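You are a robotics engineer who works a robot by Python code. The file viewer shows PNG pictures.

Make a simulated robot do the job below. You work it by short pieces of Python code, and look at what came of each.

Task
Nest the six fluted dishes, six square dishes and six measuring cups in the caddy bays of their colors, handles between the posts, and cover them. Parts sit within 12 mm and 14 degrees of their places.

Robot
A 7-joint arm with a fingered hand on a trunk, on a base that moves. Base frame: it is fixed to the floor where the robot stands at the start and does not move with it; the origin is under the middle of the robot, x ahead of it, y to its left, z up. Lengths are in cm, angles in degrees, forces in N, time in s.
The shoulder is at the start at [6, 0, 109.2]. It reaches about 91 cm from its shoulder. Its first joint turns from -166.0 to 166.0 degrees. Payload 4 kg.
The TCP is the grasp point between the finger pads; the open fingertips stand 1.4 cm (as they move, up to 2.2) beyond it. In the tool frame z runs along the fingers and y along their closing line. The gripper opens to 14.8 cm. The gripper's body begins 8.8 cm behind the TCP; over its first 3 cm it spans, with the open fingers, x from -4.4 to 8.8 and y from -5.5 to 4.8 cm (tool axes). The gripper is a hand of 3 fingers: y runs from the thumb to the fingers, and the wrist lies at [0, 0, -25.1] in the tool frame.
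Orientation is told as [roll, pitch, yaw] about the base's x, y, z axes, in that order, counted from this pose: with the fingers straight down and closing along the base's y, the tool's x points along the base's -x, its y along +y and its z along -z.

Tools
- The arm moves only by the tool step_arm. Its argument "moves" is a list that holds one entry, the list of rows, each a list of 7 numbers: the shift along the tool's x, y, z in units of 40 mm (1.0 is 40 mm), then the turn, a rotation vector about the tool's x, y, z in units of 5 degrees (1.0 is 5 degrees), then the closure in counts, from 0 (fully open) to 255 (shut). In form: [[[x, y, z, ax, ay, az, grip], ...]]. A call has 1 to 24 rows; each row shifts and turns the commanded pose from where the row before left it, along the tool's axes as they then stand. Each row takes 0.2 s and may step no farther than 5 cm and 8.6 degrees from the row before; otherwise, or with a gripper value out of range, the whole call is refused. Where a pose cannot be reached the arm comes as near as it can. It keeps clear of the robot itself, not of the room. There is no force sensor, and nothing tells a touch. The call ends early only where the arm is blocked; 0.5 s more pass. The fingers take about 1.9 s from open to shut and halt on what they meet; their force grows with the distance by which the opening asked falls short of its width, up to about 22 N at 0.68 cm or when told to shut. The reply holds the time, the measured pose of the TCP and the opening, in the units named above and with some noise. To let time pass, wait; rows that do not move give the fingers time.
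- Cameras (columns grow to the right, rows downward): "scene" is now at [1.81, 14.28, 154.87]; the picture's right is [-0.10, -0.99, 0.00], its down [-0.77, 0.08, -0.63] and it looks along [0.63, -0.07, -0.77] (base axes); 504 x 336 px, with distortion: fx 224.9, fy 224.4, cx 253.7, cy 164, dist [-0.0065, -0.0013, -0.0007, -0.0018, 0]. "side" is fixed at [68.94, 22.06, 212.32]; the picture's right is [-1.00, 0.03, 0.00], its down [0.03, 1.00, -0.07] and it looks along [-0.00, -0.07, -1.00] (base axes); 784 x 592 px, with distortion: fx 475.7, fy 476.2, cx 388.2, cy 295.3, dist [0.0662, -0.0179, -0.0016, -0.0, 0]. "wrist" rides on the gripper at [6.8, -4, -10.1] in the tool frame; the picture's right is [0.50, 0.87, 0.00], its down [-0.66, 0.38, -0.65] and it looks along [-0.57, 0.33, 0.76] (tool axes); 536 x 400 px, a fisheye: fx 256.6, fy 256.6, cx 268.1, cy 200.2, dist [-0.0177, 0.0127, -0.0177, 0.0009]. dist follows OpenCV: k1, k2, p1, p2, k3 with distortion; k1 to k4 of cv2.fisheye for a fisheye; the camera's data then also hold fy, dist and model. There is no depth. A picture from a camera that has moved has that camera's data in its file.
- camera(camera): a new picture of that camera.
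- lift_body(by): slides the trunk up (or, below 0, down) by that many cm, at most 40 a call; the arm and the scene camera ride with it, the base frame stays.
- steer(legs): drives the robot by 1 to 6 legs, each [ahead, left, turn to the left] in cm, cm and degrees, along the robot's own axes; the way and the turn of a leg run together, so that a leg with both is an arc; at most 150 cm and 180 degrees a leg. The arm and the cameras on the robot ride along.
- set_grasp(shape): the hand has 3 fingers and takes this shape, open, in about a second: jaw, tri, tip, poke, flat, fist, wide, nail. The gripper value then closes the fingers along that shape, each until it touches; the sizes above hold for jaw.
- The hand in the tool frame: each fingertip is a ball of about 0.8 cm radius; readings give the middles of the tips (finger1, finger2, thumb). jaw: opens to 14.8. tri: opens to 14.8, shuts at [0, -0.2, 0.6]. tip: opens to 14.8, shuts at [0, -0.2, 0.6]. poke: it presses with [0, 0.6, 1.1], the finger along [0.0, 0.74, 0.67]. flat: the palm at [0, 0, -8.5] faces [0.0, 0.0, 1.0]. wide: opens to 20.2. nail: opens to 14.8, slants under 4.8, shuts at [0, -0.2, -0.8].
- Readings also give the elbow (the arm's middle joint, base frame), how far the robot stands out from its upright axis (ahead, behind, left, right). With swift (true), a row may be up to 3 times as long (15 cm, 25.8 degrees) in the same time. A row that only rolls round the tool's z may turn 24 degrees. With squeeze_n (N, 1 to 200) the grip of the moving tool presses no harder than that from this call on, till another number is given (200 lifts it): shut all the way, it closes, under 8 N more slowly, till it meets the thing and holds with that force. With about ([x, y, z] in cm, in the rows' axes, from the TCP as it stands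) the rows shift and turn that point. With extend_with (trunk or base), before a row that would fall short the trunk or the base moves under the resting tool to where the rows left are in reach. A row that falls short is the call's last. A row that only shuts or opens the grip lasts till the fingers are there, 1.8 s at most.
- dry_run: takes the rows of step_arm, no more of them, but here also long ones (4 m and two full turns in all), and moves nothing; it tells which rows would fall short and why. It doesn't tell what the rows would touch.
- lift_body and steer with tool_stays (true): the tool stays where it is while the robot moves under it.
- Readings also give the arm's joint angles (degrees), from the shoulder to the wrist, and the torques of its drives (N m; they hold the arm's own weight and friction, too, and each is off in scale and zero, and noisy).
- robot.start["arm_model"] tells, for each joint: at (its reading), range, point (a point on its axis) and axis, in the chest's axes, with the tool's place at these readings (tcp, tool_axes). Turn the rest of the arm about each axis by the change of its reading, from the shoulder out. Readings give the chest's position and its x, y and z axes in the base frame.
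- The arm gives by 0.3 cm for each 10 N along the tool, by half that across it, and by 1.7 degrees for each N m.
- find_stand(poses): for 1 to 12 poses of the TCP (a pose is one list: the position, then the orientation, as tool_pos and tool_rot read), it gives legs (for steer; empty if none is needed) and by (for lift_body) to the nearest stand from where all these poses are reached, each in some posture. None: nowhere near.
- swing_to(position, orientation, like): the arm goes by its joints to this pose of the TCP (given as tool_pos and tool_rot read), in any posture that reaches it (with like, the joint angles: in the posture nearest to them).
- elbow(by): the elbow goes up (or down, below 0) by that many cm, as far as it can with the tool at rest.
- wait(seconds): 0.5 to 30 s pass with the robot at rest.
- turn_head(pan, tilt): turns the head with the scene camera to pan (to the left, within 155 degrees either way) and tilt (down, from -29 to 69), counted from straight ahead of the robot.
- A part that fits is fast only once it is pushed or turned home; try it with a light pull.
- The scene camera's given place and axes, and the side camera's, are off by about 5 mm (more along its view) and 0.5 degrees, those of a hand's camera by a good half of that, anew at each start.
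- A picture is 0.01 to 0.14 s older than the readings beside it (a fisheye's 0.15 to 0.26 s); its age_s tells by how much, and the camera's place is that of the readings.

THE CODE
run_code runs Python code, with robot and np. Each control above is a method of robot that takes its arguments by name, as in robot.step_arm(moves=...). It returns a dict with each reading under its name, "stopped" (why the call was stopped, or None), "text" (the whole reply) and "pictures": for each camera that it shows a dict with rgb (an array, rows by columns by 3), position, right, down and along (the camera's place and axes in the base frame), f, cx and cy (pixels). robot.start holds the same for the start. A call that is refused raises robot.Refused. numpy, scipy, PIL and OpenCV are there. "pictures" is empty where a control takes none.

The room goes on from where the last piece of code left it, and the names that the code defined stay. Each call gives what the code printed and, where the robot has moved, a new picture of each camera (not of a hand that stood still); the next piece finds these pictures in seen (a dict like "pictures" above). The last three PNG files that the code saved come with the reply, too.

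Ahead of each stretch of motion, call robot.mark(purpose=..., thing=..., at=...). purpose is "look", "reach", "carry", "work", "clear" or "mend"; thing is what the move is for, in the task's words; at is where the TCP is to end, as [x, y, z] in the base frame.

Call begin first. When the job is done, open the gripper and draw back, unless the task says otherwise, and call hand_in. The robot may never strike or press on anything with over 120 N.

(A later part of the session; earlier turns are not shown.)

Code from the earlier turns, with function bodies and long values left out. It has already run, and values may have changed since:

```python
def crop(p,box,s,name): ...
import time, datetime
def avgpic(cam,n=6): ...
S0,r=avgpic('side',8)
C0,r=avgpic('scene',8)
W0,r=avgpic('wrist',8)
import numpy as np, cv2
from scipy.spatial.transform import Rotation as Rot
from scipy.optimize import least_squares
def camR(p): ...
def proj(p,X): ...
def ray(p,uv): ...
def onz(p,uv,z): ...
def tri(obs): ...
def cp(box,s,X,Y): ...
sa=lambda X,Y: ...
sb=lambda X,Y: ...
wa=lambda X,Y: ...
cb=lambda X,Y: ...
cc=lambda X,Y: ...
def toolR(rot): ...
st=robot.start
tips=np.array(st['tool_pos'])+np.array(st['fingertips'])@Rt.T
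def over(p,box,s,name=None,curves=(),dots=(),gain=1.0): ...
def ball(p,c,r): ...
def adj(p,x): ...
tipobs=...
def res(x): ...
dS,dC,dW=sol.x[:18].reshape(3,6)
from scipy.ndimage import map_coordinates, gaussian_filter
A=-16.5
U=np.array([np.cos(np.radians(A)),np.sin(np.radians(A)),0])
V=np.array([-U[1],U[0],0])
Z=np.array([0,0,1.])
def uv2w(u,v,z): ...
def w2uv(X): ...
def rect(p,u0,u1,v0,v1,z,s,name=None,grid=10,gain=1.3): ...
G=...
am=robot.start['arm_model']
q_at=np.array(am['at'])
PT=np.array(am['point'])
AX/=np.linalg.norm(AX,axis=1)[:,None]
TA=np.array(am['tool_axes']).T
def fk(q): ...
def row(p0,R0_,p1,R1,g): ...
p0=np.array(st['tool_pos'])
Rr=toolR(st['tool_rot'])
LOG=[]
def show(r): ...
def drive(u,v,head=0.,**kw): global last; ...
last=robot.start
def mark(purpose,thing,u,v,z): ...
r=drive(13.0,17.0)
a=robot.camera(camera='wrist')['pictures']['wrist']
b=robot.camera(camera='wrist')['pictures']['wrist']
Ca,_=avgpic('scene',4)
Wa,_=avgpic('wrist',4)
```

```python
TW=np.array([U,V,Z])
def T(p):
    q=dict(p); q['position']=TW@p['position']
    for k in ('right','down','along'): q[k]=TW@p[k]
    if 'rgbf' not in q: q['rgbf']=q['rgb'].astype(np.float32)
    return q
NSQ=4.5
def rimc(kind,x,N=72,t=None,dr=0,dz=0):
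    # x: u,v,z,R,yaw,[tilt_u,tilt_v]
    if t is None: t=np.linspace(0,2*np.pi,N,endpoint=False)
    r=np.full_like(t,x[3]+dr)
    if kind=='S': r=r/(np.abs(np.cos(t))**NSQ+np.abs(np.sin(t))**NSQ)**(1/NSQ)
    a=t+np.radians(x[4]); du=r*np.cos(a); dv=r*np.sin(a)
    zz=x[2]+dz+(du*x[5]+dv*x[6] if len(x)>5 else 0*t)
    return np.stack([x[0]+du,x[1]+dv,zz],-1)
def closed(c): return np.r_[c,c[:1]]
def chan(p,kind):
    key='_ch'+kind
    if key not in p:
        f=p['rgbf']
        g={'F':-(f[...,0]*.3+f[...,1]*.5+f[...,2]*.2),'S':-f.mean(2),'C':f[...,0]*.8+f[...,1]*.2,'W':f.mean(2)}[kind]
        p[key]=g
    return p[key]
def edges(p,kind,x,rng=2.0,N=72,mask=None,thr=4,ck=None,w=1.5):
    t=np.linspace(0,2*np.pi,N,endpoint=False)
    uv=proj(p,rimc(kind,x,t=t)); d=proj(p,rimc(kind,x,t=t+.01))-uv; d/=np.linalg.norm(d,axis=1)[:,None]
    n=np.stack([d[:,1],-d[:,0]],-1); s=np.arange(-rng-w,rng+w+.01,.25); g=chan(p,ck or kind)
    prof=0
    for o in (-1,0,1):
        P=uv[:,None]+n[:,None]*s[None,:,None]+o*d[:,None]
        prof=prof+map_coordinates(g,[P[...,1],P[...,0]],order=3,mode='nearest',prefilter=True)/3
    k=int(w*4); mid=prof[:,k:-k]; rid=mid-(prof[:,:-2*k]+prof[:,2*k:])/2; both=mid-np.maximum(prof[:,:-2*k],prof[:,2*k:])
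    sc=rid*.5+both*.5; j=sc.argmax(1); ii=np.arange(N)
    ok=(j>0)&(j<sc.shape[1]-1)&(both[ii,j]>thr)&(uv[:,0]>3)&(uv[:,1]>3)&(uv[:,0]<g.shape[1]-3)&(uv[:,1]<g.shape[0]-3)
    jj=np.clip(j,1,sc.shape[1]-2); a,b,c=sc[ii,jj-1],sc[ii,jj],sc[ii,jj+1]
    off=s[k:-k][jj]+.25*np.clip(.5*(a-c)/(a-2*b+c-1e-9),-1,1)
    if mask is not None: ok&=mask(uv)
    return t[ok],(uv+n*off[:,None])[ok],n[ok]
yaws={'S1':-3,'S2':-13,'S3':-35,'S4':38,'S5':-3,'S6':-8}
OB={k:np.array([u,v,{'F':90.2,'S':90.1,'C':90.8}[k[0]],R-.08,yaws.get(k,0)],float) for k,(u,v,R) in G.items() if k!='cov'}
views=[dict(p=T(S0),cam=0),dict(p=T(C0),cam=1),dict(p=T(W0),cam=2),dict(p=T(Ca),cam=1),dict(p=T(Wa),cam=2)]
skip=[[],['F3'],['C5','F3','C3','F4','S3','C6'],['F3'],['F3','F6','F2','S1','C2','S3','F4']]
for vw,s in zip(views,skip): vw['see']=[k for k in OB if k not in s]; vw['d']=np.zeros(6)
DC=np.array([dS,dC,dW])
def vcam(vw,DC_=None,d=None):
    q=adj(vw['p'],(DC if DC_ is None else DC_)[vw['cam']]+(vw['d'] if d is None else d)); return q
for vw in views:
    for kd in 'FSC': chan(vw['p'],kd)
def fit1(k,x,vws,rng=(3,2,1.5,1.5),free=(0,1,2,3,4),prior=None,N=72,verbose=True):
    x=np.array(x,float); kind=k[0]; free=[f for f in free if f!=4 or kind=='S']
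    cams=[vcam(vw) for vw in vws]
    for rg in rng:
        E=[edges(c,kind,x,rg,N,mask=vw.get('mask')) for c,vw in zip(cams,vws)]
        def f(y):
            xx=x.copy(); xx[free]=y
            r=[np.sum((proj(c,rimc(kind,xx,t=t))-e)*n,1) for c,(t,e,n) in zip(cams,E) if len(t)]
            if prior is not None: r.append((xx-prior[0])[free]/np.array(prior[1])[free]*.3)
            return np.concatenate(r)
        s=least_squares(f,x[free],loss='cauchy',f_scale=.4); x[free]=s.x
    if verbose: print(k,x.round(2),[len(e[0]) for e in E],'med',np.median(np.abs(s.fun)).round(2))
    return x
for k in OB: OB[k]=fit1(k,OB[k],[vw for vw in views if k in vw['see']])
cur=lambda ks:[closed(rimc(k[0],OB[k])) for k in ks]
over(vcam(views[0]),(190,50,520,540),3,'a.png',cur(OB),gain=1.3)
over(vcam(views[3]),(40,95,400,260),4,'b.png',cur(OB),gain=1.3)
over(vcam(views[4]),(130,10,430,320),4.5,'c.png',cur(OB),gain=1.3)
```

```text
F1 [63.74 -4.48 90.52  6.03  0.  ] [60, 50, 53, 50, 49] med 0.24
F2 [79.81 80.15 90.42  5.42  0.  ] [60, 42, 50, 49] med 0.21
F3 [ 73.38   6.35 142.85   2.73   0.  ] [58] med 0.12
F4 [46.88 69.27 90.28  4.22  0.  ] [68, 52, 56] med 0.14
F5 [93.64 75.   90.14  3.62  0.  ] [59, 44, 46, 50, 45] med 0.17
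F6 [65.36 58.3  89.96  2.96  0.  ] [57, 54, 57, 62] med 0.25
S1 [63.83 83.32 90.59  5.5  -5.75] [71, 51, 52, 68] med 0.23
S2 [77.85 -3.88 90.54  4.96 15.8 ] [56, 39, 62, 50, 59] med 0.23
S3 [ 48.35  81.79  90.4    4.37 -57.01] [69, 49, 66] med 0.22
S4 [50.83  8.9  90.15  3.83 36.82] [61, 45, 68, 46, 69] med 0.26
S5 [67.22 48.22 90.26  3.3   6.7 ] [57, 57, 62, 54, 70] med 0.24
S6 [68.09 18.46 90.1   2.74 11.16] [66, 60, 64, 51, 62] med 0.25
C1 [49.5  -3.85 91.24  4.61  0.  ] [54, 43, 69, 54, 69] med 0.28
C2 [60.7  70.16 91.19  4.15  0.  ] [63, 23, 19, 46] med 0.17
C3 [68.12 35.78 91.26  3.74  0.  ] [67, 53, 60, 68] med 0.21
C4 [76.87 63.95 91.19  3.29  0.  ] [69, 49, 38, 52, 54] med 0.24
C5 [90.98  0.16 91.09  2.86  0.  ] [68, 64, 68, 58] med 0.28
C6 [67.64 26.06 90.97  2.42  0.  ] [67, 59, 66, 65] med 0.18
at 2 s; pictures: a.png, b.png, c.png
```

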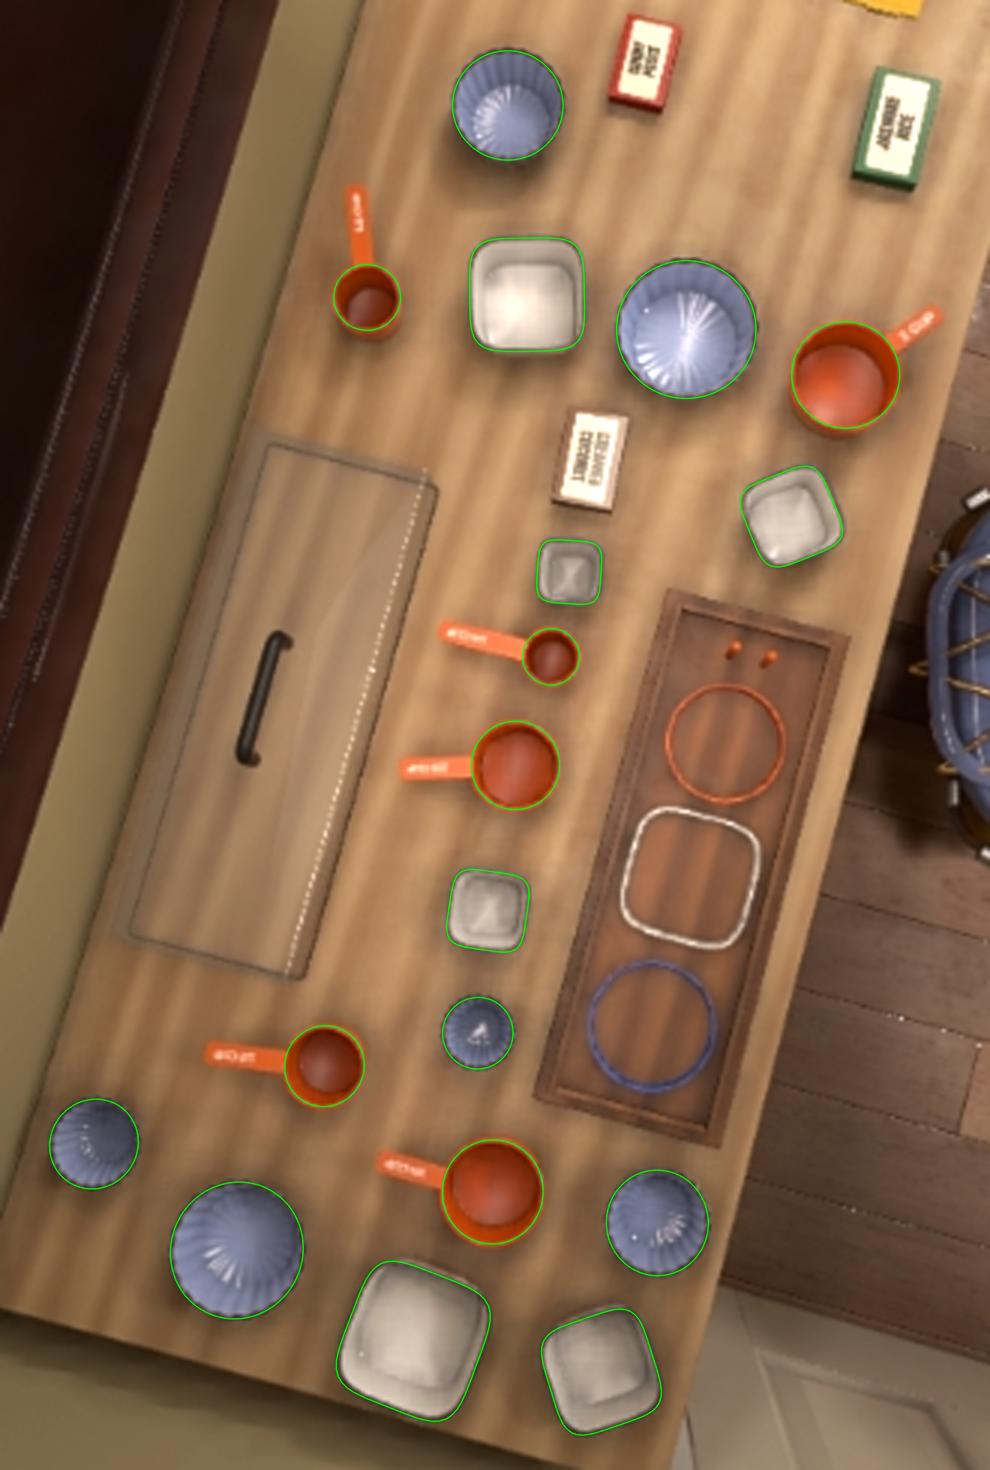

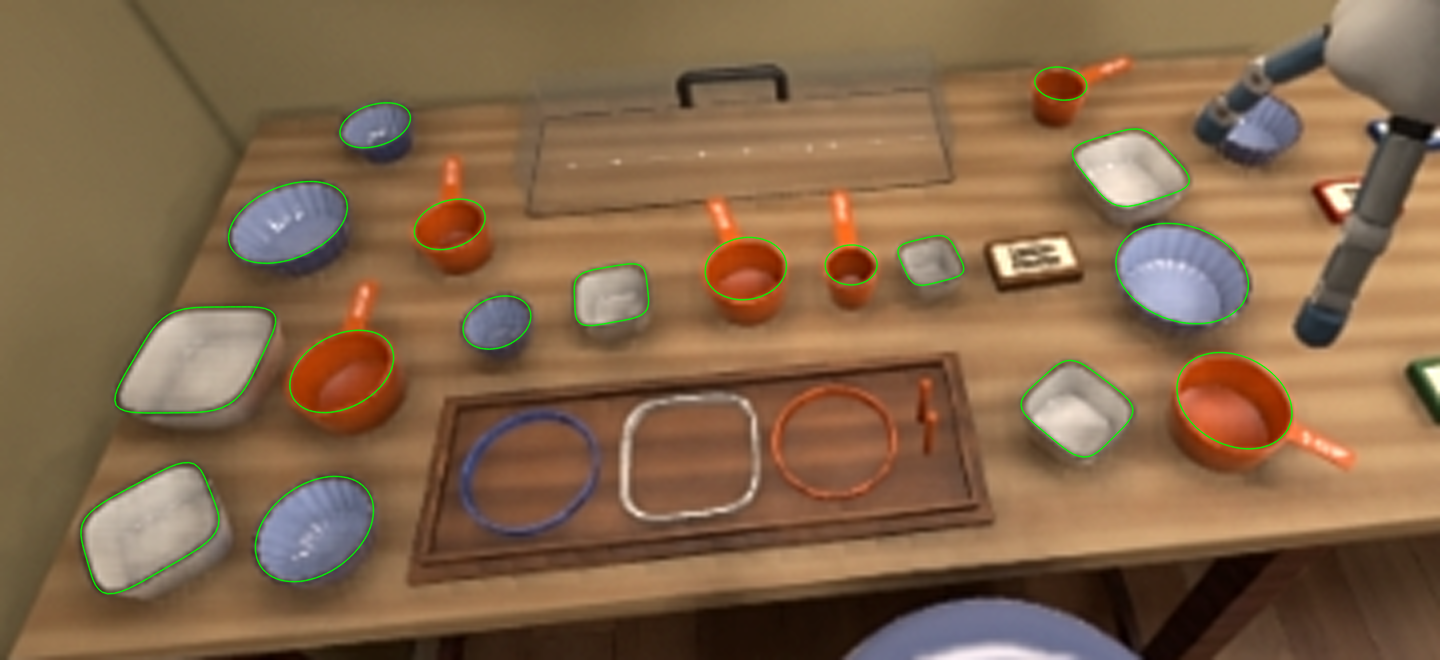

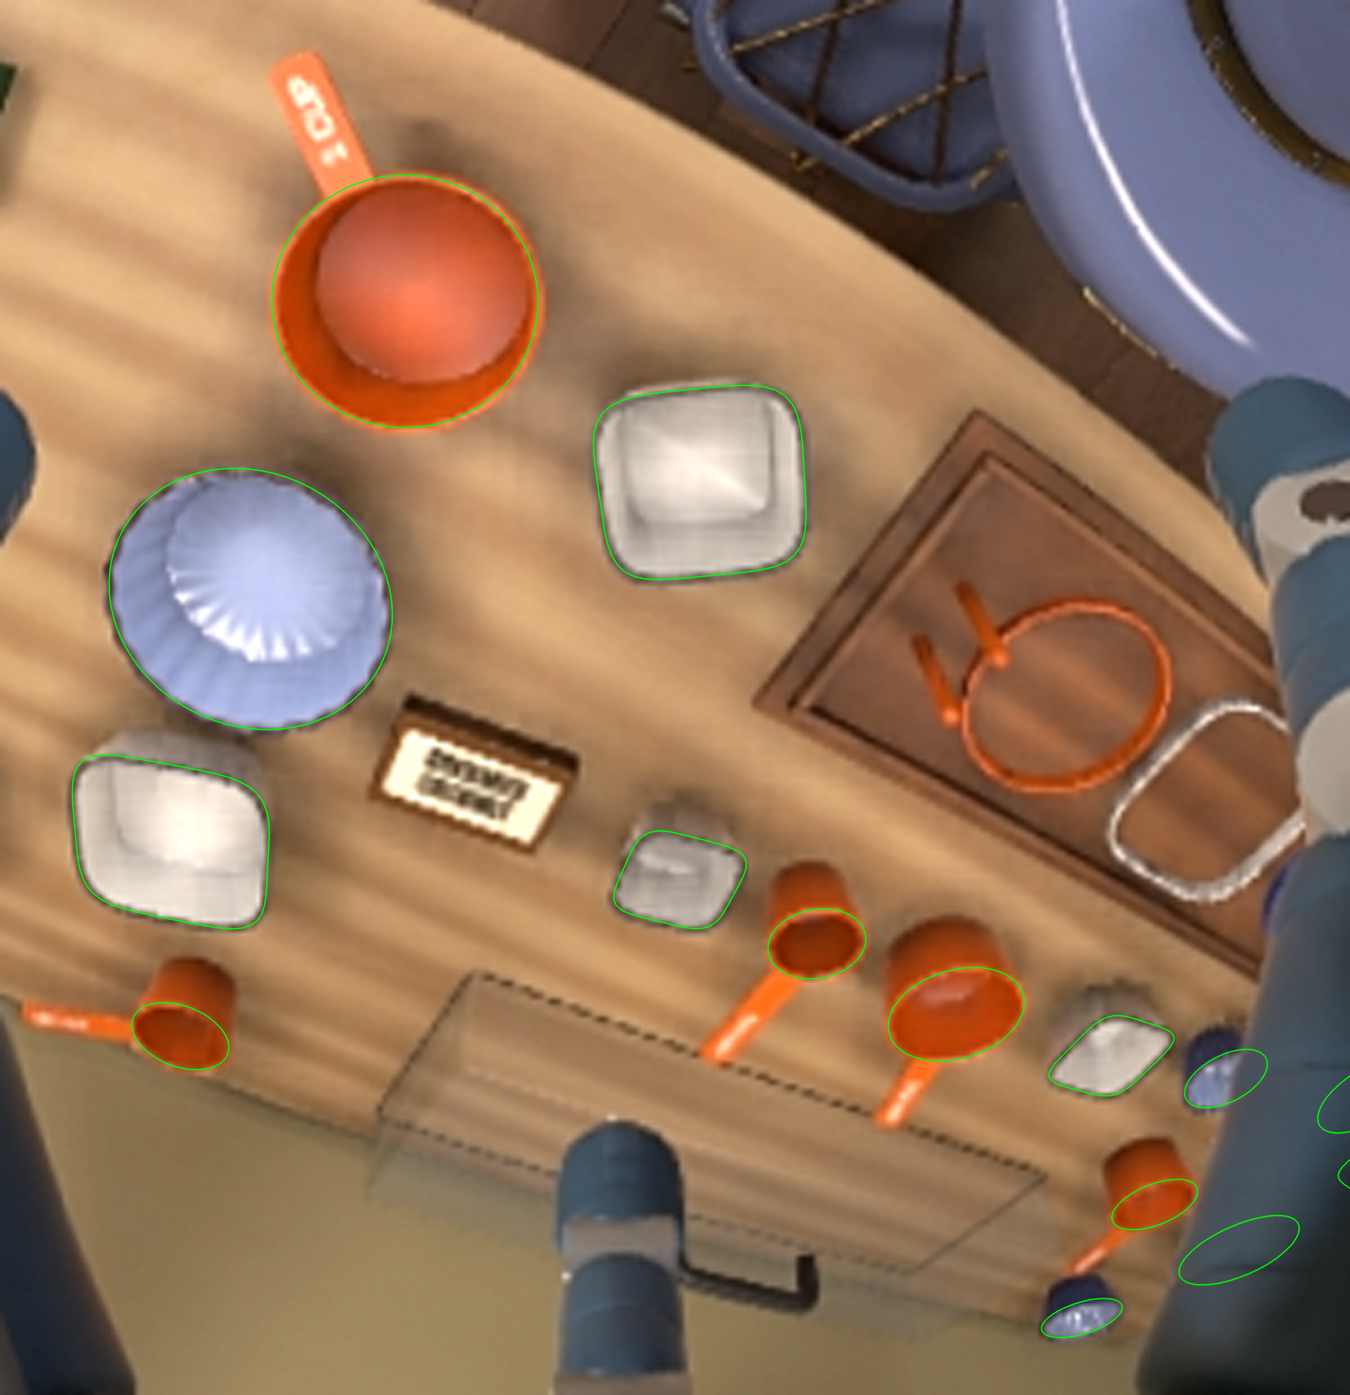

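```python
from scipy.sparse import lil_matrix
OB['F3']=np.array([83.9,-19.6,90.35,4.82,0])
OB['RC']=np.array([51.2,29.2,88.2,5.0,0]); OB['RS']=np.array([51.2,41.2,88.2,5.5,0]); OB['RF']=np.array([51.2,54.2,88.2,5.4,0])
def kk(k): return k[1] if k[0]=='R' else k[0]
def ck(k): return {'RS':'W','RC':'C','RF':'B'}.get(k,k[0])
_chan=chan
def chan(p,kind):
    if kind=='B':
        if '_chB' not in p: p['_chB']=p['rgbf'][...,2]-.5*p['rgbf'][...,0]
        return p['_chB']
    return _chan(p,kind)
for vw in views[:4]: vw['see']+=['RC','RS','RF']
views[4]['see']+=['RC']
tipsT=tips@TW.T
def BA(views,its=3,rng=1.5,freeobs=None,verbose=True):
    global DC
    ks=[k for k in OB if any(k in vw['see'] for vw in views)]
    for it in range(its):
        E=[]
        for i,vw in enumerate(views):
            c=vcam(vw)
            for k in vw['see']:
                t,e,n=edges(c,kk(k),OB[k],rng,48,mask=vw.get('mask'),ck=ck(k))
                if len(t)>5: E.append((i,ks.index(k),t,e,n))
        nv=len(views); o0=18+6*nv
        x0=np.r_[DC.ravel(),np.concatenate([vw['d'] for vw in views]),np.concatenate([OB[k][:5] for k in ks])]
        def f(x):
            D=x[:18].reshape(3,6); cs=[vcam(vw,D,x[18+6*i:24+6*i]) for i,vw in enumerate(views)]; O=x[o0:].reshape(-1,5)
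            r=[np.sum((proj(cs[i],rimc(kk(ks[j]),O[j],t=t))-e)*n,1)/.5 for i,j,t,e,n in E]
            r=[np.sign(a)*np.sqrt(np.log1p((a/.8)**2))*.8 for a in r]
            pr=[(proj(cs[c],tipsT[t])-uv)/[1,1.1,3][c] for c,t,uv in tipobs]
            pr+=[D[i]/(np.array([.3,.3,.5,.3,.3,.3])*s*1.2) for i,s in enumerate((1,1,.55))]
            pr+=[x[18+6*i:24+6*i]/([.001]*6 if vw['cam']==0 else [.06,.06,.06,.06,.06,.06]) for i,vw in enumerate(views)]
            pr.append((O[:,4]-x0[o0:].reshape(-1,5)[:,4])/10); pr.append((O[:,2]-x0[o0:].reshape(-1,5)[:,2])/np.where(np.array(ks)=='F3',.05,2))
            return np.concatenate(r+pr)
        x=x0.copy()
        m=len(f(x)); sp=lil_matrix((m,len(x)),dtype=int); a=0
        for i,j,t,e,n in E:
            b=a+len(t); c=views[i]['cam']; sp[a:b,6*c:6*c+6]=1; sp[a:b,18+6*i:24+6*i]=1; sp[a:b,o0+5*j:o0+5*j+5]=1; a=b
        for c,t,uv in tipobs: sp[a:a+2,6*c:6*c+6]=1; sp[a:a+2,18+6*c:24+6*c]=1; a+=2
        for i in range(o0): sp[a,i]=1; a+=1
        for o in (4,2):
            for j in range(len(ks)): sp[a,o0+5*j+o]=1; a+=1
        from scipy.optimize._numdiff import approx_derivative, group_columns
        grp=group_columns(sp)
        for gn in range(4):
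            r=f(x); J=approx_derivative(f,x,method='2-point',abs_step=1e-4,sparsity=(sp,grp)).toarray()
            H=J.T@J; x=x-np.linalg.solve(H+1e-6*np.eye(len(x)),J.T@r)
        DC=x[:18].reshape(3,6)
        for i,vw in enumerate(views): vw['d']=x[18+6*i:24+6*i]
        for j,k in enumerate(ks): OB[k]=x[o0+5*j:o0+5*j+5]
        print('rms',np.sqrt(np.mean(f(x)**2)).round(3))
    sd=np.sqrt(np.diag(np.linalg.inv(H+1e-6*np.eye(len(x)))))
    if verbose:
        print(DC.round(2)); print(sd[:18].reshape(3,6).round(2))
        for vw in views: print(vw['cam'],vw['d'].round(2))
        for j,k in enumerate(ks): print(k,OB[k].round(2),sd[o0+5*j:o0+5*j+3].round(2))
t0=time.time(); BA(views); print(time.time()-t0)
cur=lambda ks:[closed(rimc(kk(k),OB[k])) for k in ks]
over(vcam(views[0]),(360,235,490,440),6,'a.png',cur(OB),gain=1.3)
```

```text
rms 0.427
rms 0.428
rms 0.429
[[ 0.39 -0.21  0.27 -0.01  0.2  -0.03]
 [ 0.4   0.12 -0.78  0.54  0.17 -0.29]
 [ 0.08  0.06  0.2  -0.23 -0.25 -0.22]]
[[0.25 0.23 0.33 0.12 0.12 0.13]
 [0.15 0.13 0.19 0.1  0.12 0.12]
 [0.08 0.09 0.1  0.1  0.12 0.12]]
0 [ 0. -0.  0. -0.  0. -0.]
1 [ 0.02  0.01 -0.04  0.01  0.   -0.01]
2 [ 0.02  0.04 -0.03  0.01 -0.03 -0.01]
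1 [-0.   -0.01  0.03  0.    0.    0.  ]
2 [-0.01 -0.03  0.04 -0.03  0.01 -0.02]
F1 [ 6.382e+01 -4.470e+00  9.026e+01  6.050e+00 -7.000e-02] [0.13 0.11 0.16]
F2 [79.96 80.46 90.28  5.45 -1.  ] [0.27 0.34 0.22]
F3 [ 8.391e+01 -1.949e+01  9.035e+01  4.820e+00 -8.000e-02] [0.17 0.17 0.05]
F4 [46.95 69.47 90.23  4.23  0.11] [0.2  0.28 0.19]
F5 [93.85 75.3  89.99  3.65 -0.67] [0.3  0.34 0.22]
F6 [65.45 58.49 89.89  2.97 -0.72] [0.2  0.25 0.19]
S1 [63.92 83.59 90.53  5.53 -5.72] [0.25 0.34 0.21]
S2 [77.98 -3.87 90.23  4.98 16.65] [0.17 0.13 0.17]
S3 [ 48.41  82.03  90.34   4.39 -56.78] [0.23 0.33 0.21]
S4 [50.79  8.93 90.06  3.84 36.79] [0.11 0.11 0.15]
S5 [67.32 48.41 90.01  3.32  6.64] [0.19 0.22 0.17]
S6 [68.18 18.55 89.86  2.74 10.96] [0.15 0.14 0.16]
C1 [49.47 -3.84 91.05  4.62  0.13] [0.1  0.09 0.16]
C2 [60.79 70.39 91.11  4.16 -0.15] [0.22 0.29 0.19]
C3 [68.23 35.91 90.99  3.76  0.78] [0.17 0.19 0.16]
C4 [7.704e+01 6.420e+01 9.097e+01 3.310e+00 9.000e-02] [0.24 0.28 0.19]
C5 [ 9.122e+01  1.200e-01  9.069e+01  2.890e+00 -4.000e-02] [0.21 0.16 0.18]
C6 [67.75 26.15 90.71  2.44  0.4 ] [0.16 0.16 0.16]
RC [51.26 29.22 88.24  4.99  1.2 ] [0.13 0.16 0.16]
RS [51.29 41.28 88.04  5.33 -0.29] [0.15 0.19 0.17]
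RF [51.3  54.34 87.95  5.25  1.52] [0.18 0.23 0.18]
13.167284965515137
at 2 s; pictures: a.png
```

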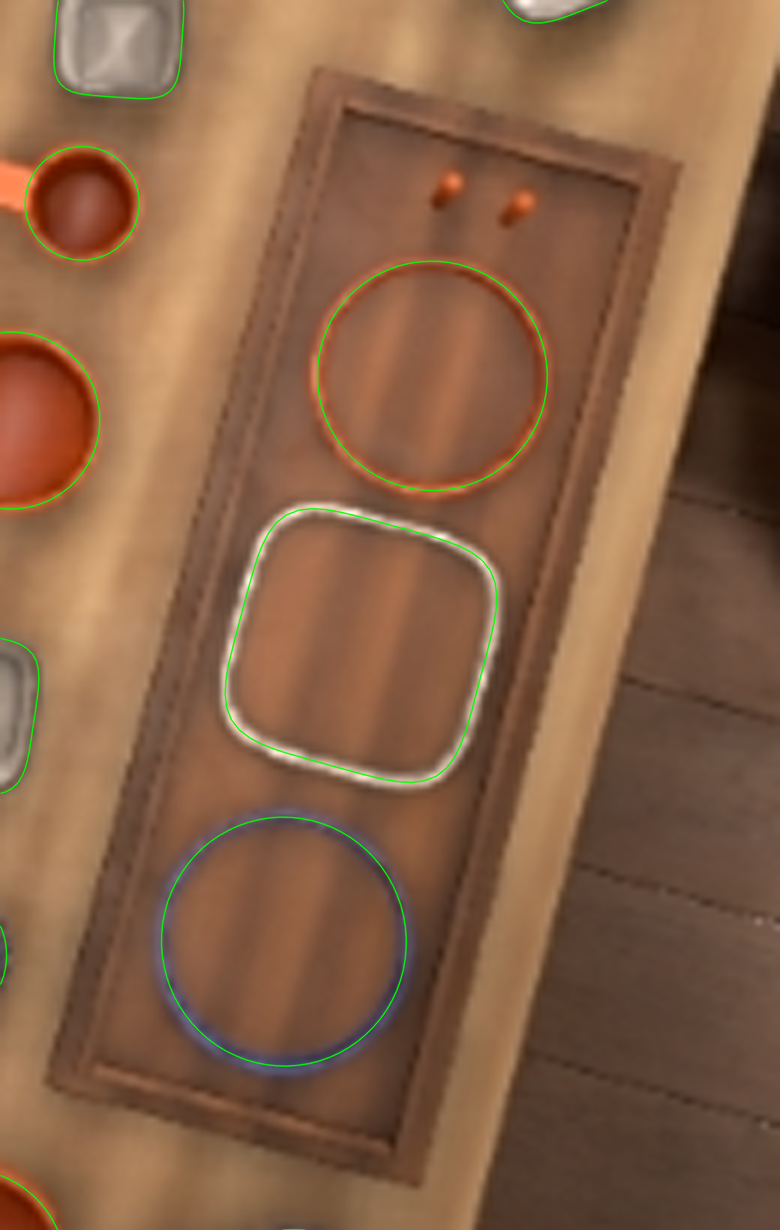

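```python
np.set_printoptions(suppress=True,linewidth=160)
def orange(p):
    if '_or' not in p:
        f=p['rgbf']; p['_or']=(f[...,0]-f[...,1])/(f[...,0]+20)
    return p['_or']
def samp(p,g,X):
    q=proj(p,X); return map_coordinates(g,[q[...,1],q[...,0]],order=1,mode='nearest')
def handle(p,x,a0,r0=None,r1=7.2,dz=0.1,span=14,verbose=False):
    # centre line of handle by orange-ness centroid on arcs
    r0=r0 or x[3]+.7; out=[]
    for r in np.linspace(r0,r1,8):
        s=np.linspace(-1.7,1.7,137); a=np.radians(a0)
        X=np.stack([x[0]+r*np.cos(a)-s*np.sin(a),x[1]+r*np.sin(a)+s*np.cos(a),np.full_like(s,x[2]+dz)],-1)
        g=samp(p,orange(p),X); th=(np.percentile(g,85)+np.percentile(g,10))/2; i=np.where(g>th)[0]
        out.append((r,(s[i[0]]+s[i[-1]])/2,s[i[-1]]-s[i[0]]))
    out=np.array(out)
    if verbose: print(out.round(2).T)
    return a0+np.degrees(np.median(out[:,1]/out[:,0])),np.median(out[:,2])
HA={'C1':-131.6,'C2':0,'C3':15,'C4':8,'C5':-70,'C6':0}
sc=vcam(views[0])
for k in HA:
    for it in range(2): a,w=handle(sc,OB[k],HA[k],r1=8.5); HA[k]=a
    print(k,round(a,1),round(w,2))
print(handle(vcam(views[4]),OB['C1'],HA['C1'],r1=8.5,verbose=True))
vc=[vcam(v) for v in views]
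wb=lambda X,Y:cp((130,10),4.5,X,Y); ce=lambda X,Y:cp((40,95),4,X,Y); sd_=lambda X,Y:cp((360,235),6,X,Y)
for nm,o in {'postn':[(0,sd_(522,202)),(1,cc(160,703)),(2,wa(819,650)),(4,wb(998,657))],'postf':[(0,sd_(451,184)),(1,cc(171,648)),(2,wa(774,683)),(4,wb(952,716))],
 'postn_b':[(2,wa(808,575)),(4,wb(963,585)),(1,cc(156,778)),(3,ce(927,452))],
 'c1tip':[(0,sb(974,495)),(1,cc(899,956)),(2,wa(409,92)),(4,wb(293,57)),(3,ce(1354,461))],
 'c6tip':[(0,sb(307,918)),(1,cc(154,348)),(2,wa(536,849)),(4,wb(713,1061)),(3,ce(840,191))],
 'cad_nr':[(0,sb(853,930)),(1,cc(225,912)),(2,wa(856,459)),(4,wb(977,408))],
 'cov_nr':[(0,sb(304,731)),(1,cc(381,386)),(2,wa(372,750)),(4,wb(477,971)),(3,ce(952,182))],
 'cov_nl':[(0,sa(443,465)),(1,cb(932,303)),(2,wa(778,966)),(4,wb(1048,1176)),(3,ce(529,216))],
 'cov_fr':[(0,sb(79,671)),(1,cc(399,222)),(2,wa(270,828)),(4,wb(378,1112)),(3,ce(933,86))],
 }.items():
    X,e=tri([(vc[i],uv) for i,uv in o]); print(nm,X.round(2),np.abs(e).max())
```

```text
C1 -131.5 2.16
C2 -0.0 2.27
C3 17.2 2.29
C4 8.5 2.16
C5 -68.6 2.1
C6 1.7 2.2
[[5.32 5.78 6.23 6.69 7.14 7.59 8.05 8.5 ]
 [0.04 0.04 0.05 0.05 0.04 0.01 0.01 0.01]
 [2.02 2.08 2.05 2.   1.97 1.97 1.97 1.97]]
(np.float64(-131.14617436279408), np.float64(1.9874999999999996))
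postn [49.76 21.59 93.06] 0.2
postf [52.85 21.62 93.35] 0.6
postn_b [49.68 21.6  87.32] 0.7
c1tip [ 43.06 -11.19  91.09] 0.5
c6tip [77.62 26.3  90.7 ] 0.8
cad_nr [42.98 17.29 86.95] 0.5
cov_nr [81.56 13.79 86.74] 0.6
cov_nl [81.55 58.38 86.79] 0.5
cov_fr [96.96 13.76 87.  ] 1.4
at 2 s; pictures: none, as the robot has not moved
```

```python
def Rpsi(psi,tilt=0.,tdir=0.):
    # table-frame tool rotation; thumb direction psi; fingers lean toward tdir by tilt
    a=np.radians(psi); y=-np.array([np.cos(a),np.sin(a),0]); z=np.array([0,0,-1.]); R=np.stack([np.cross(y,z),y,z],1)
    d=np.radians(tdir); ax=np.array([np.sin(d),-np.cos(d),0])
    return Rot.from_rotvec(ax*np.radians(tilt)).as_matrix()@R
def meas(r=None):
    r=r or last; return TW@np.array(r['tool_pos']),TW@toolR(r['tool_rot'])
def split(R,near):
    z=R[:,2]; ax=np.cross([0,0,-1.],z); s=np.linalg.norm(ax); rv=ax/(s+1e-12)*np.arcsin(min(s,1))
    R2=Rot.from_rotvec(-rv).as_matrix()@R; psi=np.degrees(np.arctan2(-R2[1,1],-R2[0,1]))
    psi+=360*np.round((near-psi)/360); return psi,np.degrees(rv[:2])
def tvec(tilt,tdir): d=np.radians(tdir); return np.array([np.sin(d),-np.cos(d)])*tilt
def Rof(s): return Rot.from_rotvec(np.radians([s[4],s[5],0])).as_matrix()@Rpsi(s[3])
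def W(u,v,z,psi,tilt=0,tdir=0,b=0,vm=20,g=None): return dict(s=np.r_[u,v,z,psi,tvec(tilt,tdir)],b=b,vm=vm,g=g)
def gw(w): return int(round(np.clip(255*(1-w/14.8),0,255)))
CMD={'s':None,'g':0,'psi':-90.}
def here():
    p,R=meas(); psi,tv=split(R,CMD['psi']); s=np.r_[p,psi,tv]
    c=CMD['s']
    if c is not None and np.abs(c-s)[:3].max()<.25 and np.abs(c-s)[3:].max()<.6: return c.copy()
    return s
SW=np.array([1,1,1,.55,.55,.55])
def plan(wps,s0=None,g0=None,acc=45.):
    s0=here() if s0 is None else s0; g=CMD['g'] if g0 is None else g0
    P=[s0]+[w['s'] for w in wps]; n=len(wps); D=[];VM=[];GG=[]
    L=[max(np.linalg.norm((P[i+1]-P[i])[:3]),np.linalg.norm((P[i+1]-P[i])[3:])*.5,1e-6) for i in range(n)]
    def fr(i,side):
        if i<=0 or i>=n: return 0
        b=wps[i-1]['b']; b=b if isinstance(b,tuple) else (b,b)
        return min(b[0]/L[i-1],1 if i==1 else .5) if side==0 else min(b[1]/L[i],1 if i==n-1 else .5)
    for i in range(n):
        if wps[i]['g'] is not None: g=wps[i]['g']
        a=P[i]+(P[i+1]-P[i])*fr(i,1); b=P[i+1]-(P[i+1]-P[i])*fr(i+1,0)
        for t in np.linspace(0,1,80,endpoint=False): D.append(a+(b-a)*t); VM.append(wps[i]['vm']); GG.append(g)
        if i<n-1 and fr(i+1,0)>0:
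            c=P[i+1]+(P[i+2]-P[i+1])*fr(i+1,1)
            for t in np.linspace(0,1,60,endpoint=False): D.append((1-t)**2*b+2*t*(1-t)*P[i+1]+t*t*c); VM.append(wps[i]['vm']*(1-t)+t*wps[i+1]['vm']); GG.append(g)
    D.append(P[-1]); VM.append(VM[-1]); GG.append(g); D=np.array(D); VM=np.array(VM,float); GG=np.array(GG)
    dd=np.diff(D,axis=0); ds=np.maximum(np.linalg.norm(dd[:,:3],axis=1),np.linalg.norm(dd[:,3:],axis=1)*.55)
    keep=np.r_[True,ds>1e-7]; D=D[keep];VM=VM[keep];GG=GG[keep]; ds=ds[ds>1e-7]
    v=np.minimum(VM,22.5); v[0]=v[-1]=0.8
    for i in range(len(ds)): v[i+1]=min(v[i+1],np.sqrt(v[i]**2+2*acc*ds[i]))
    for i in range(len(ds)-1,-1,-1): v[i]=min(v[i],np.sqrt(v[i+1]**2+2*acc*ds[i]))
    t=np.r_[0,np.cumsum(ds/((v[1:]+v[:-1])/2))]; m=int(np.ceil(t[-1]/.2)); ts=np.linspace(0,t[-1],m+1)
    S=np.stack([np.interp(ts,t,D[:,j]) for j in range(6)],1); Gs=GG[np.clip(np.searchsorted(t,ts),0,len(GG)-1)]
    rows=[row(S[i,:3],Rof(S[i]),S[i+1,:3],Rof(S[i+1]),Gs[i+1]) for i in range(m)]
    return rows,S,int(Gs[-1])
def run(rows,S,g,**kw):
    global last
    for i in range(0,len(rows),24):
        last=robot.step_arm(moves=[rows[i:i+24]],**kw); LOG.append(last)
        if last['stopped']: break
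    CMD.update(s=S[-1].copy(),g=g,psi=S[-1][3]); show(last)
    p,R=meas(); psi,tv=split(R,CMD['psi']); print('   rows',len(rows),'err',(np.r_[p,psi,tv]-S[-1]).round(2))
    return last
def go(wps,pre=(),post=(),**kw):
    g0=CMD['g'] if not pre else pre[-1]
    rows,S,g=plan(wps,g0=g0)
    rows=[[0]*6+[int(x)] for x in pre]+rows+[[0]*6+[int(x)] for x in post]
    return run(rows,S,post[-1] if post else g,**kw)
def dry(wps):
    rows,S,g=plan(wps); r=robot.dry_run(moves=[rows[:24]]); print(len(rows),r['text'].split('\n')[0]); return S
def grip(g,**kw):
    global last
    last=robot.step_arm(moves=[[[0]*6+[int(g)]]],**kw); LOG.append(last); CMD['g']=g; show(last); return last
def wview(n=3,cam='wrist'):
    p,_=avgpic(cam,n); return dict(p=T(p),cam={'wrist':2,'scene':1,'side':0}[cam],d=np.zeros(6),see=[])
x=OB['C1']; wps=[W(x[0],x[1],103,-73,b=(17,5),g=gw(11.6)),W(x[0],x[1],97,-71.3)]
print(dry(wps).round(1))
r=go(wps); print(r['text'])
```

```text
9 every row is in reach
[[ 44.7   1.8 120.2 -90.2   0.1  -0. ]
 [ 45.    1.5 119.4 -89.4   0.1  -0. ]
 [ 45.6   0.8 117.2 -87.2   0.1  -0. ]
 [ 46.4  -0.2 113.9 -84.    0.1  -0. ]
 [ 47.3  -1.2 110.6 -80.8   0.   -0. ]
 [ 48.1  -2.2 107.1 -77.8   0.   -0. ]
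 [ 48.8  -3.  103.7 -75.    0.   -0. ]
 [ 49.3  -3.7 100.2 -72.6   0.   -0. ]
 [ 49.5  -3.8  97.9 -71.6   0.    0. ]
 [ 49.5  -3.8  97.  -71.3   0.   -0. ]]
t=4.2 stop: None tcp uvz [49.55 -3.96] 97.3 psi -71.3 tilt 0.2 w 11.64 tips [[5.76, 3.24, 0.54], [-5.74, 3.34, 0.57], [0.06, -6.6, 0.61]]
   q [-86.5, -27.3, -109.4, 120.4, -31.9, 54.5, -113.9] elb [21.6  0.3] 138.28 base [13.3  17.15] 0.2 chest z 109.21 tq [0.4, 8.91, 3.55, -4.93, -0.03, -0.11, 0.06]
   rows 9 err [ 0.08 -0.12  0.3   0.    0.22 -0.03]
time_s: 4.2
tool_pos: [46.38, -17.87, 97.3]
tool_rot: [0.2, -0.1, 2.2]
grip_width: 11.64
shape: jaw
fingertips: [[5.76, 3.24, 0.54], [-5.74, 3.34, 0.57], [0.06, -6.6, 0.61]]
joint angles: [-86.5, -27.3, -109.4, 120.4, -31.9, 54.5, -113.9]
joint torques: [0.4, 8.91, 3.55, -4.93, -0.03, -0.11, 0.06]
elbow: [20.8, -5.84, 138.28]
joints allow a turn about the tool's z of: [300.0, -90.0]
trunk travel left (down, up): [-52.7, 6.3]
robot x, y, heading: [17.62, 12.67, -16.3]
stands out: [42.4, 31.8, 32.7, 31.4]
chest position: [17.52, 12.6, 109.21]
chest axes: [[0.9585, -0.2849, -0.0001], [0.2849, 0.9585, 0.0001], [0.0001, -0.0001, 1.0]]
head pan, tilt: [-6.0, 50.6]
at 4 s; pictures: scene, wrist, side
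```

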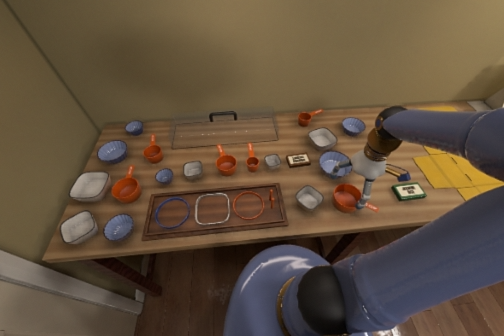

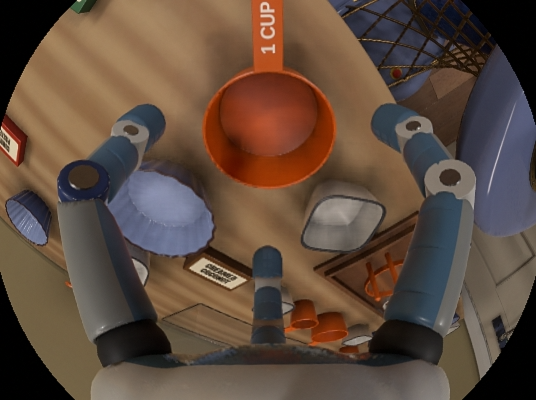

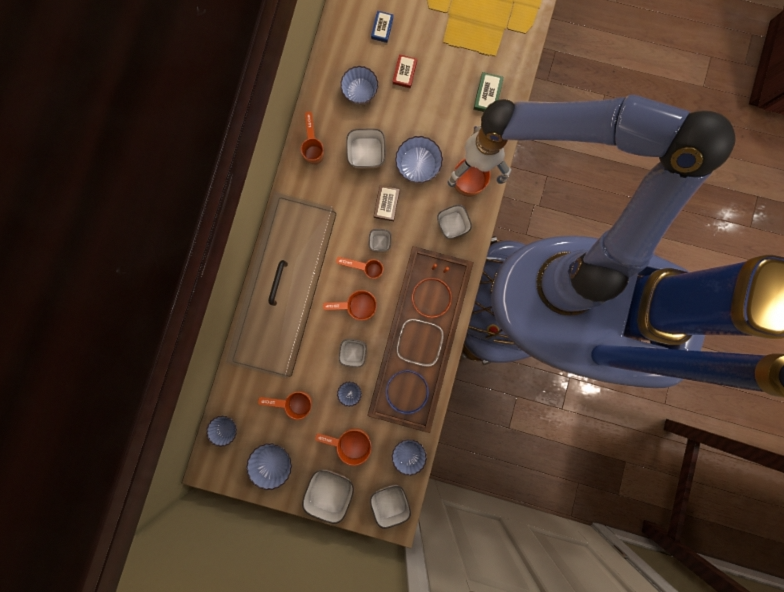

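```python
def armmask(p):
    f=cv2.GaussianBlur(p['rgbf'],(0,0),1); return f
def polymask(polys):
    def m(uv):
        ok=np.ones(len(uv),bool)
        for P in polys: ok&=np.array([cv2.pointPolygonTest(np.float32(P),(float(a),float(b)),False)<0 for a,b in uv])
        return ok
    return m
v5=wview(); print(v5['p']['position'])
v5['see']=['C1','S4','F1']; v5['mask']=polymask([[(50,400),(50,160),(135,95),(172,110),(135,175),(116,205),(165,400)]])
over(vcam(v5),(0,0,536,400),2.7,'a.png',cur(['C1','S4','F1','F3','RC','C6','C3']),gain=1.3)
for k in v5['see']: fit1(k,OB[k],[v5],rng=(4,2,1.5),free=(0,1,2,4))
views.append(v5); BA(views,its=3,rng=2)
over(vcam(v5),(0,0,536,400),2.7,'b.png',cur(['C1','S4','F1','F3','RC','C6','C3']),gain=1.3)
print(handle(vcam(v5),OB['C1'],HA['C1'],r1=8.5,verbose=True))
```

```text
[ 44.40331967  -9.87544949 107.21      ]
C1 [49.56 -3.6  90.92  4.62  0.13] [65] med 0.11
S4 [50.91  9.4  89.75  3.84 36.58] [62] med 0.14
F1 [63.84 -4.4  90.38  6.05 -0.07] [28] med 0.22
rms 0.446
rms 0.445
rms 0.446
[[ 0.43 -0.28  0.05  0.11  0.21  0.07]
 [ 0.45  0.13 -0.96  0.55  0.32 -0.3 ]
 [ 0.06  0.02  0.14 -0.17 -0.42 -0.25]]
[[0.24 0.22 0.25 0.11 0.12 0.13]
 [0.13 0.13 0.16 0.09 0.11 0.12]
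 [0.08 0.08 0.09 0.09 0.11 0.11]]
0 [ 0. -0.  0.  0.  0.  0.]
1 [ 0.02  0.01 -0.04  0.01  0.   -0.01]
2 [ 0.03  0.07 -0.01  0.03 -0.03  0.01]
1 [-0.01 -0.01  0.03  0.01  0.01  0.  ]
2 [ 0.02 -0.01  0.07 -0.02  0.    0.  ]
2 [-0.04 -0.05 -0.06 -0.03 -0.01 -0.04]
F1 [63.83 -4.33 90.26  6.04 -0.9 ] [0.1  0.1  0.13]
F2 [79.84 80.74 90.45  5.46 -1.5 ] [0.24 0.26 0.2 ]
F3 [ 83.95 -19.29  90.35   4.82   0.  ] [0.14 0.15 0.05]
F4 [46.8  69.69 90.37  4.23 -0.11] [0.19 0.21 0.17]
F5 [93.76 75.61 90.13  3.65 -1.18] [0.25 0.26 0.2 ]
F6 [65.34 58.73 89.99  2.98 -1.17] [0.18 0.19 0.16]
S1 [63.78 83.85 90.69  5.54 -5.65] [0.22 0.26 0.18]
S2 [78.01 -3.7  90.18  4.99 16.68] [0.13 0.12 0.14]
S3 [ 48.24  82.27  90.5    4.4  -56.69] [0.21 0.24 0.18]
S4 [50.75  9.07 90.04  3.83 36.86] [0.09 0.09 0.12]
S5 [67.24 48.63 90.1   3.33  6.69] [0.16 0.17 0.15]
S6 [68.16 18.73 89.87  2.75 11.09] [0.13 0.12 0.14]
C1 [49.46 -3.72 90.99  4.62 -1.58] [0.08 0.08 0.12]
C2 [60.66 70.63 91.25  4.17 -0.24] [0.2  0.22 0.17]
C3 [68.18 36.12 91.04  3.77  0.52] [0.15 0.14 0.14]
C4 [76.94 64.46 91.09  3.31 -0.47] [0.2  0.21 0.16]
C5 [91.26  0.31 90.66  2.89 -0.33] [0.16 0.14 0.15]
C6 [67.71 26.34 90.74  2.44 -0.12] [0.13 0.13 0.14]
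RC [51.19 29.39 88.27  5.    2.23] [0.12 0.12 0.14]
RS [51.2  41.47 88.1   5.34 -0.23] [0.14 0.14 0.14]
RF [51.18 54.55 88.06  5.25  2.55] [0.16 0.17 0.16]
[[5.32 5.78 6.23 6.68 7.14 7.59 8.05 8.5 ]
 [0.1  0.11 0.11 0.12 0.14 0.14 0.15 0.15]
 [1.85 1.87 1.82 1.8  1.82 1.82 1.8  1.85]]
(np.float64(-130.41273680086402), np.float64(1.8249999999999997))
at 4 s; pictures: a.png, b.png
```

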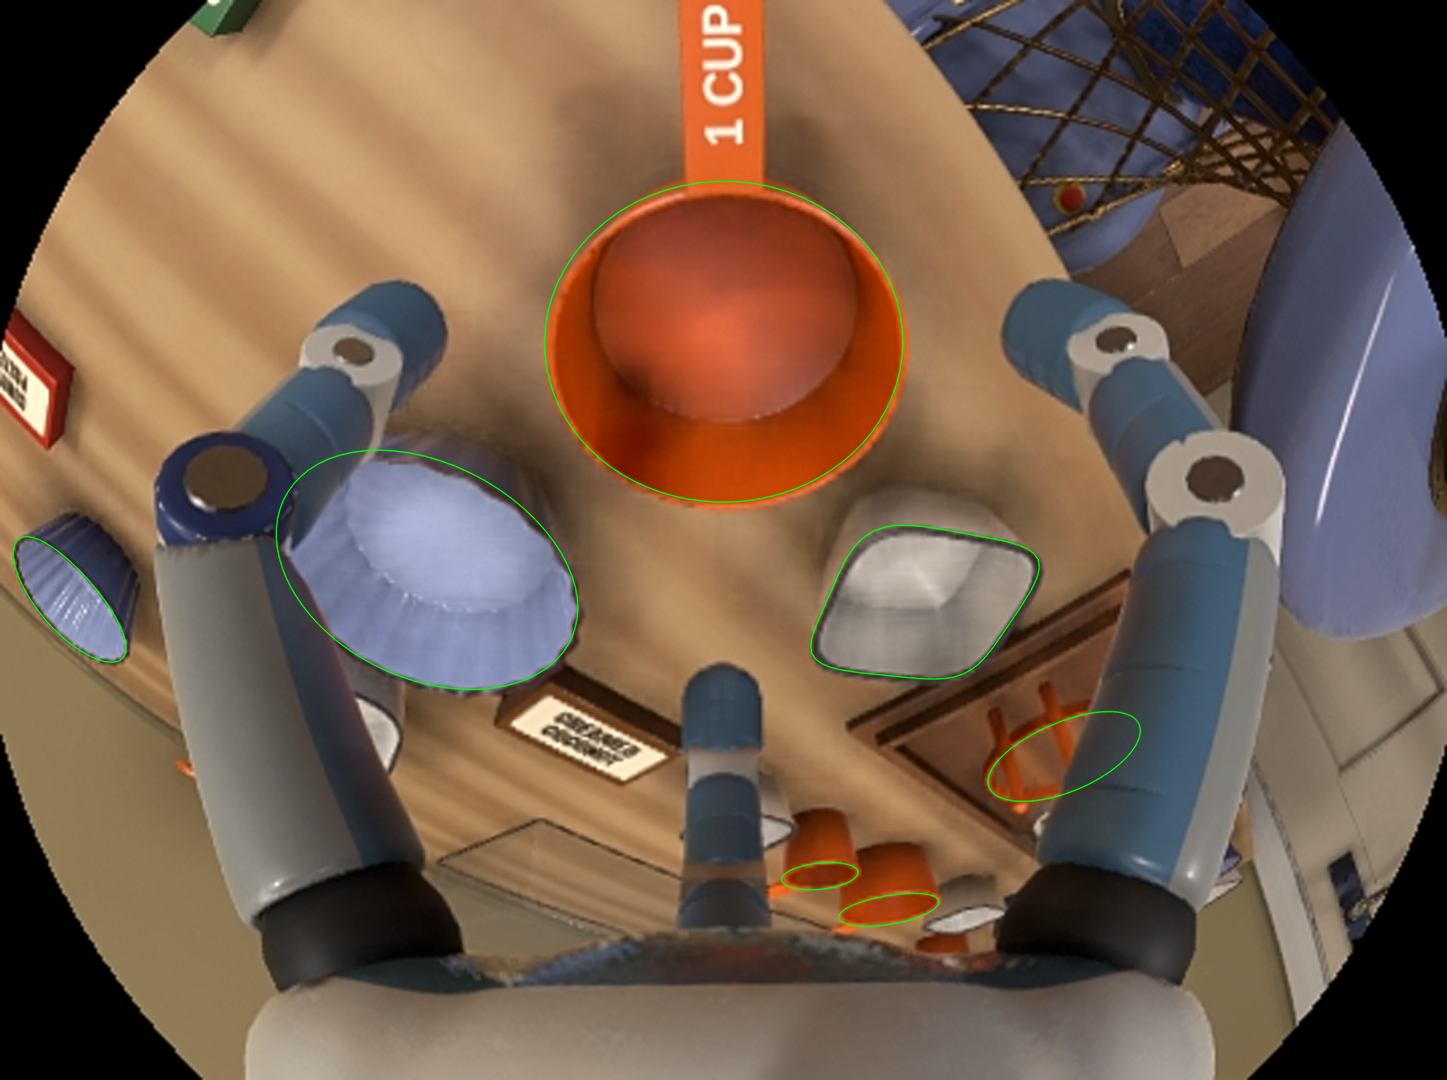

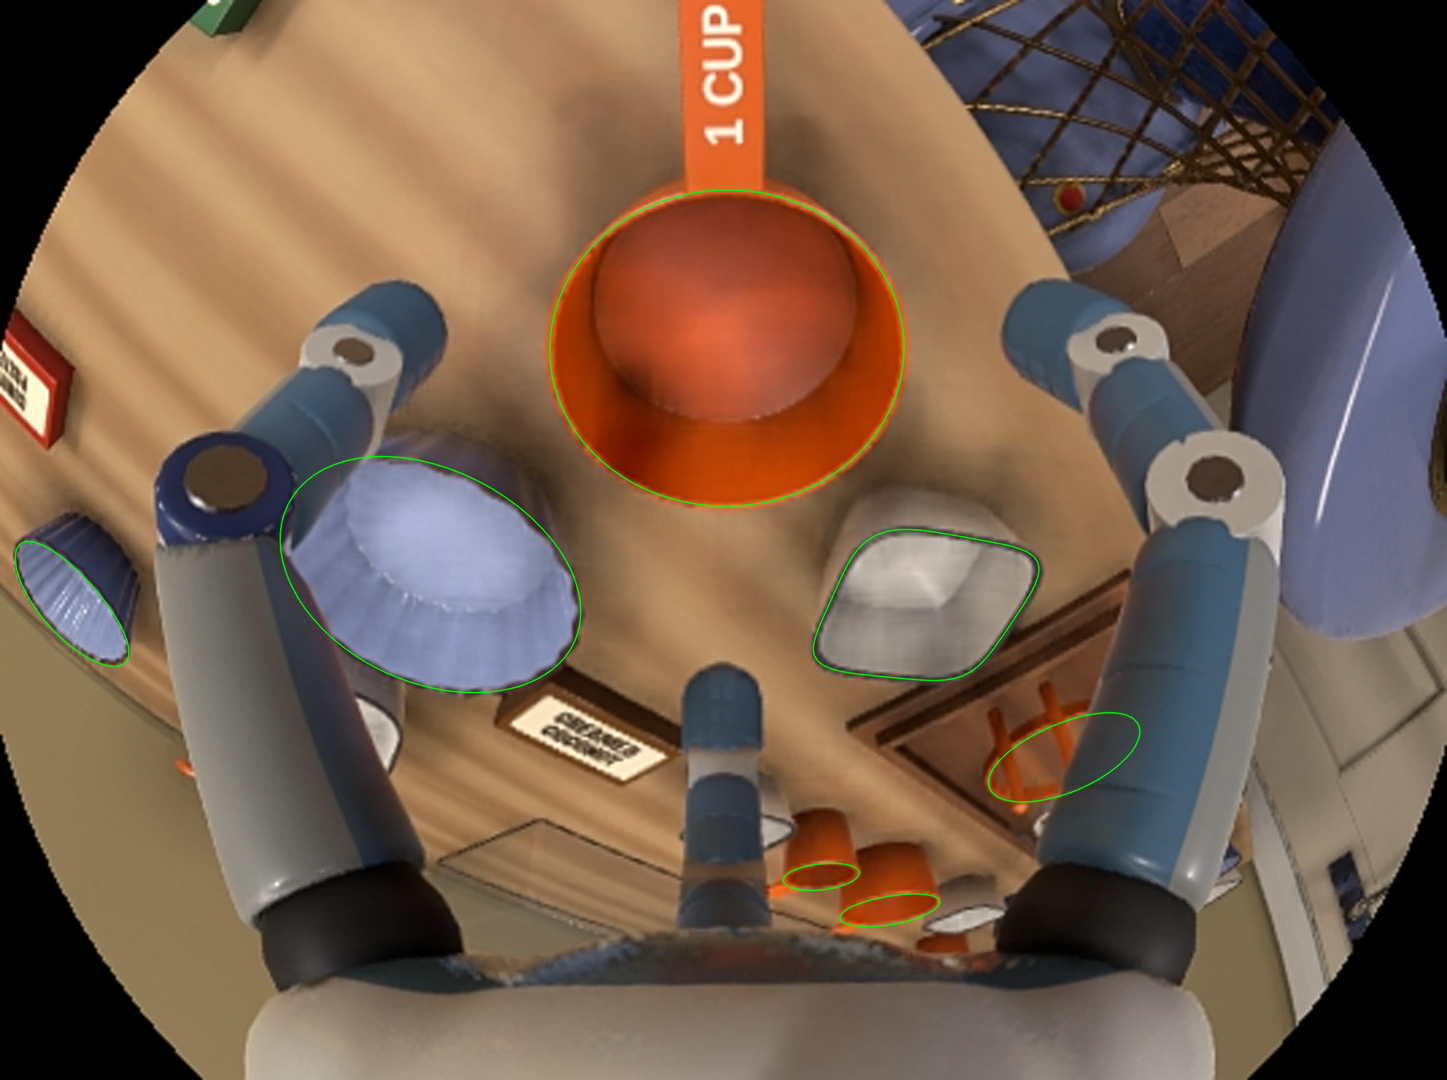

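```python
CAMP=np.array([6.84,-3.97,-10.08]); CAMR=camR(robot.start['pictures']['wrist'])@toolR(st['tool_rot'])
print(CAMR.round(4))
e=np.radians(40.85); hz=np.array([-np.sqrt(3)/2,.5,0]); 
CAMR=np.array([[.5,np.sqrt(3)/2,0],hz*np.cos(e)-Z*np.sin(e),hz*np.sin(e)+Z*np.cos(e)]); print(CAMR.round(4))
def toolfrom(p):
    R=camR(p).T@CAMR; return p['position']-R@CAMP,R
def settled():
    p=T(robot.camera(camera='wrist')['pictures']['wrist']); t,R=toolfrom(p); psi,tv=split(R,CMD['psi']); return np.r_[t,psi,tv]
for vv in (views[2],views[4],v5):
    t,R=toolfrom(vv['p']); print(t.round(2),split(R,-90))
print(meas(st)[0],meas(LOG[0])[0])
def here():
    s=settled(); c=CMD['s']
    if c is not None and np.abs(c-s)[:3].max()<.3 and np.abs(c-s)[3:].max()<.6: return c.copy()
    return s
x=OB['C1']
r=go([W(x[0],x[1],90.65,-70.5,vm=10)],post=[gw(7.5)],squeeze_n=8)
print(settled().round(2))
```

```text
[[ 0.5004  0.8658  0.0005]
 [-0.6536  0.3781 -0.6556]
 [-0.5678  0.3278  0.7551]]
[[ 0.5     0.866   0.    ]
 [-0.6551  0.3782 -0.6541]
 [-0.5665  0.327   0.7564]]
[ 34.59  -5.71 120.2 ] (np.float64(-73.57169388960298), array([ 0.03797507, -0.00496863]))
[ 44.89   1.83 120.33] (np.float64(-90.15545665432174), array([ 0.04061864, -0.03011167]))
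[49.61 -3.88 97.15] (np.float64(-71.27829138028166), array([ 0.20143189, -0.0246693 ]))
[ 34.42397291  -5.65597815 120.23      ] [ 44.74760122   1.81369378 120.2       ]
t=7.1 stop: None tcp uvz [49.35 -3.79] 90.76 psi -70.5 tilt 0.4 w 8.84 tips [[4.28, 2.49, 0.66], [-4.44, 2.43, 0.53], [0.03, -5.51, 0.61]]
   q [-95.1, -33.2, -119.5, 124.5, -41.9, 46.0, -106.6] elb [24.2 -2.4] 136.34 base [13.3  17.15] 0.2 chest z 109.28 tq [0.15, 10.06, 3.53, -4.21, 0.02, -0.04, -0.01]
   rows 6 err [-0.11 -0.07  0.11  0.   -0.38  0.18]
[ 49.51  -3.85  90.74 -70.35  -0.32   0.03]
at 7 s; pictures: scene, wrist, side
```

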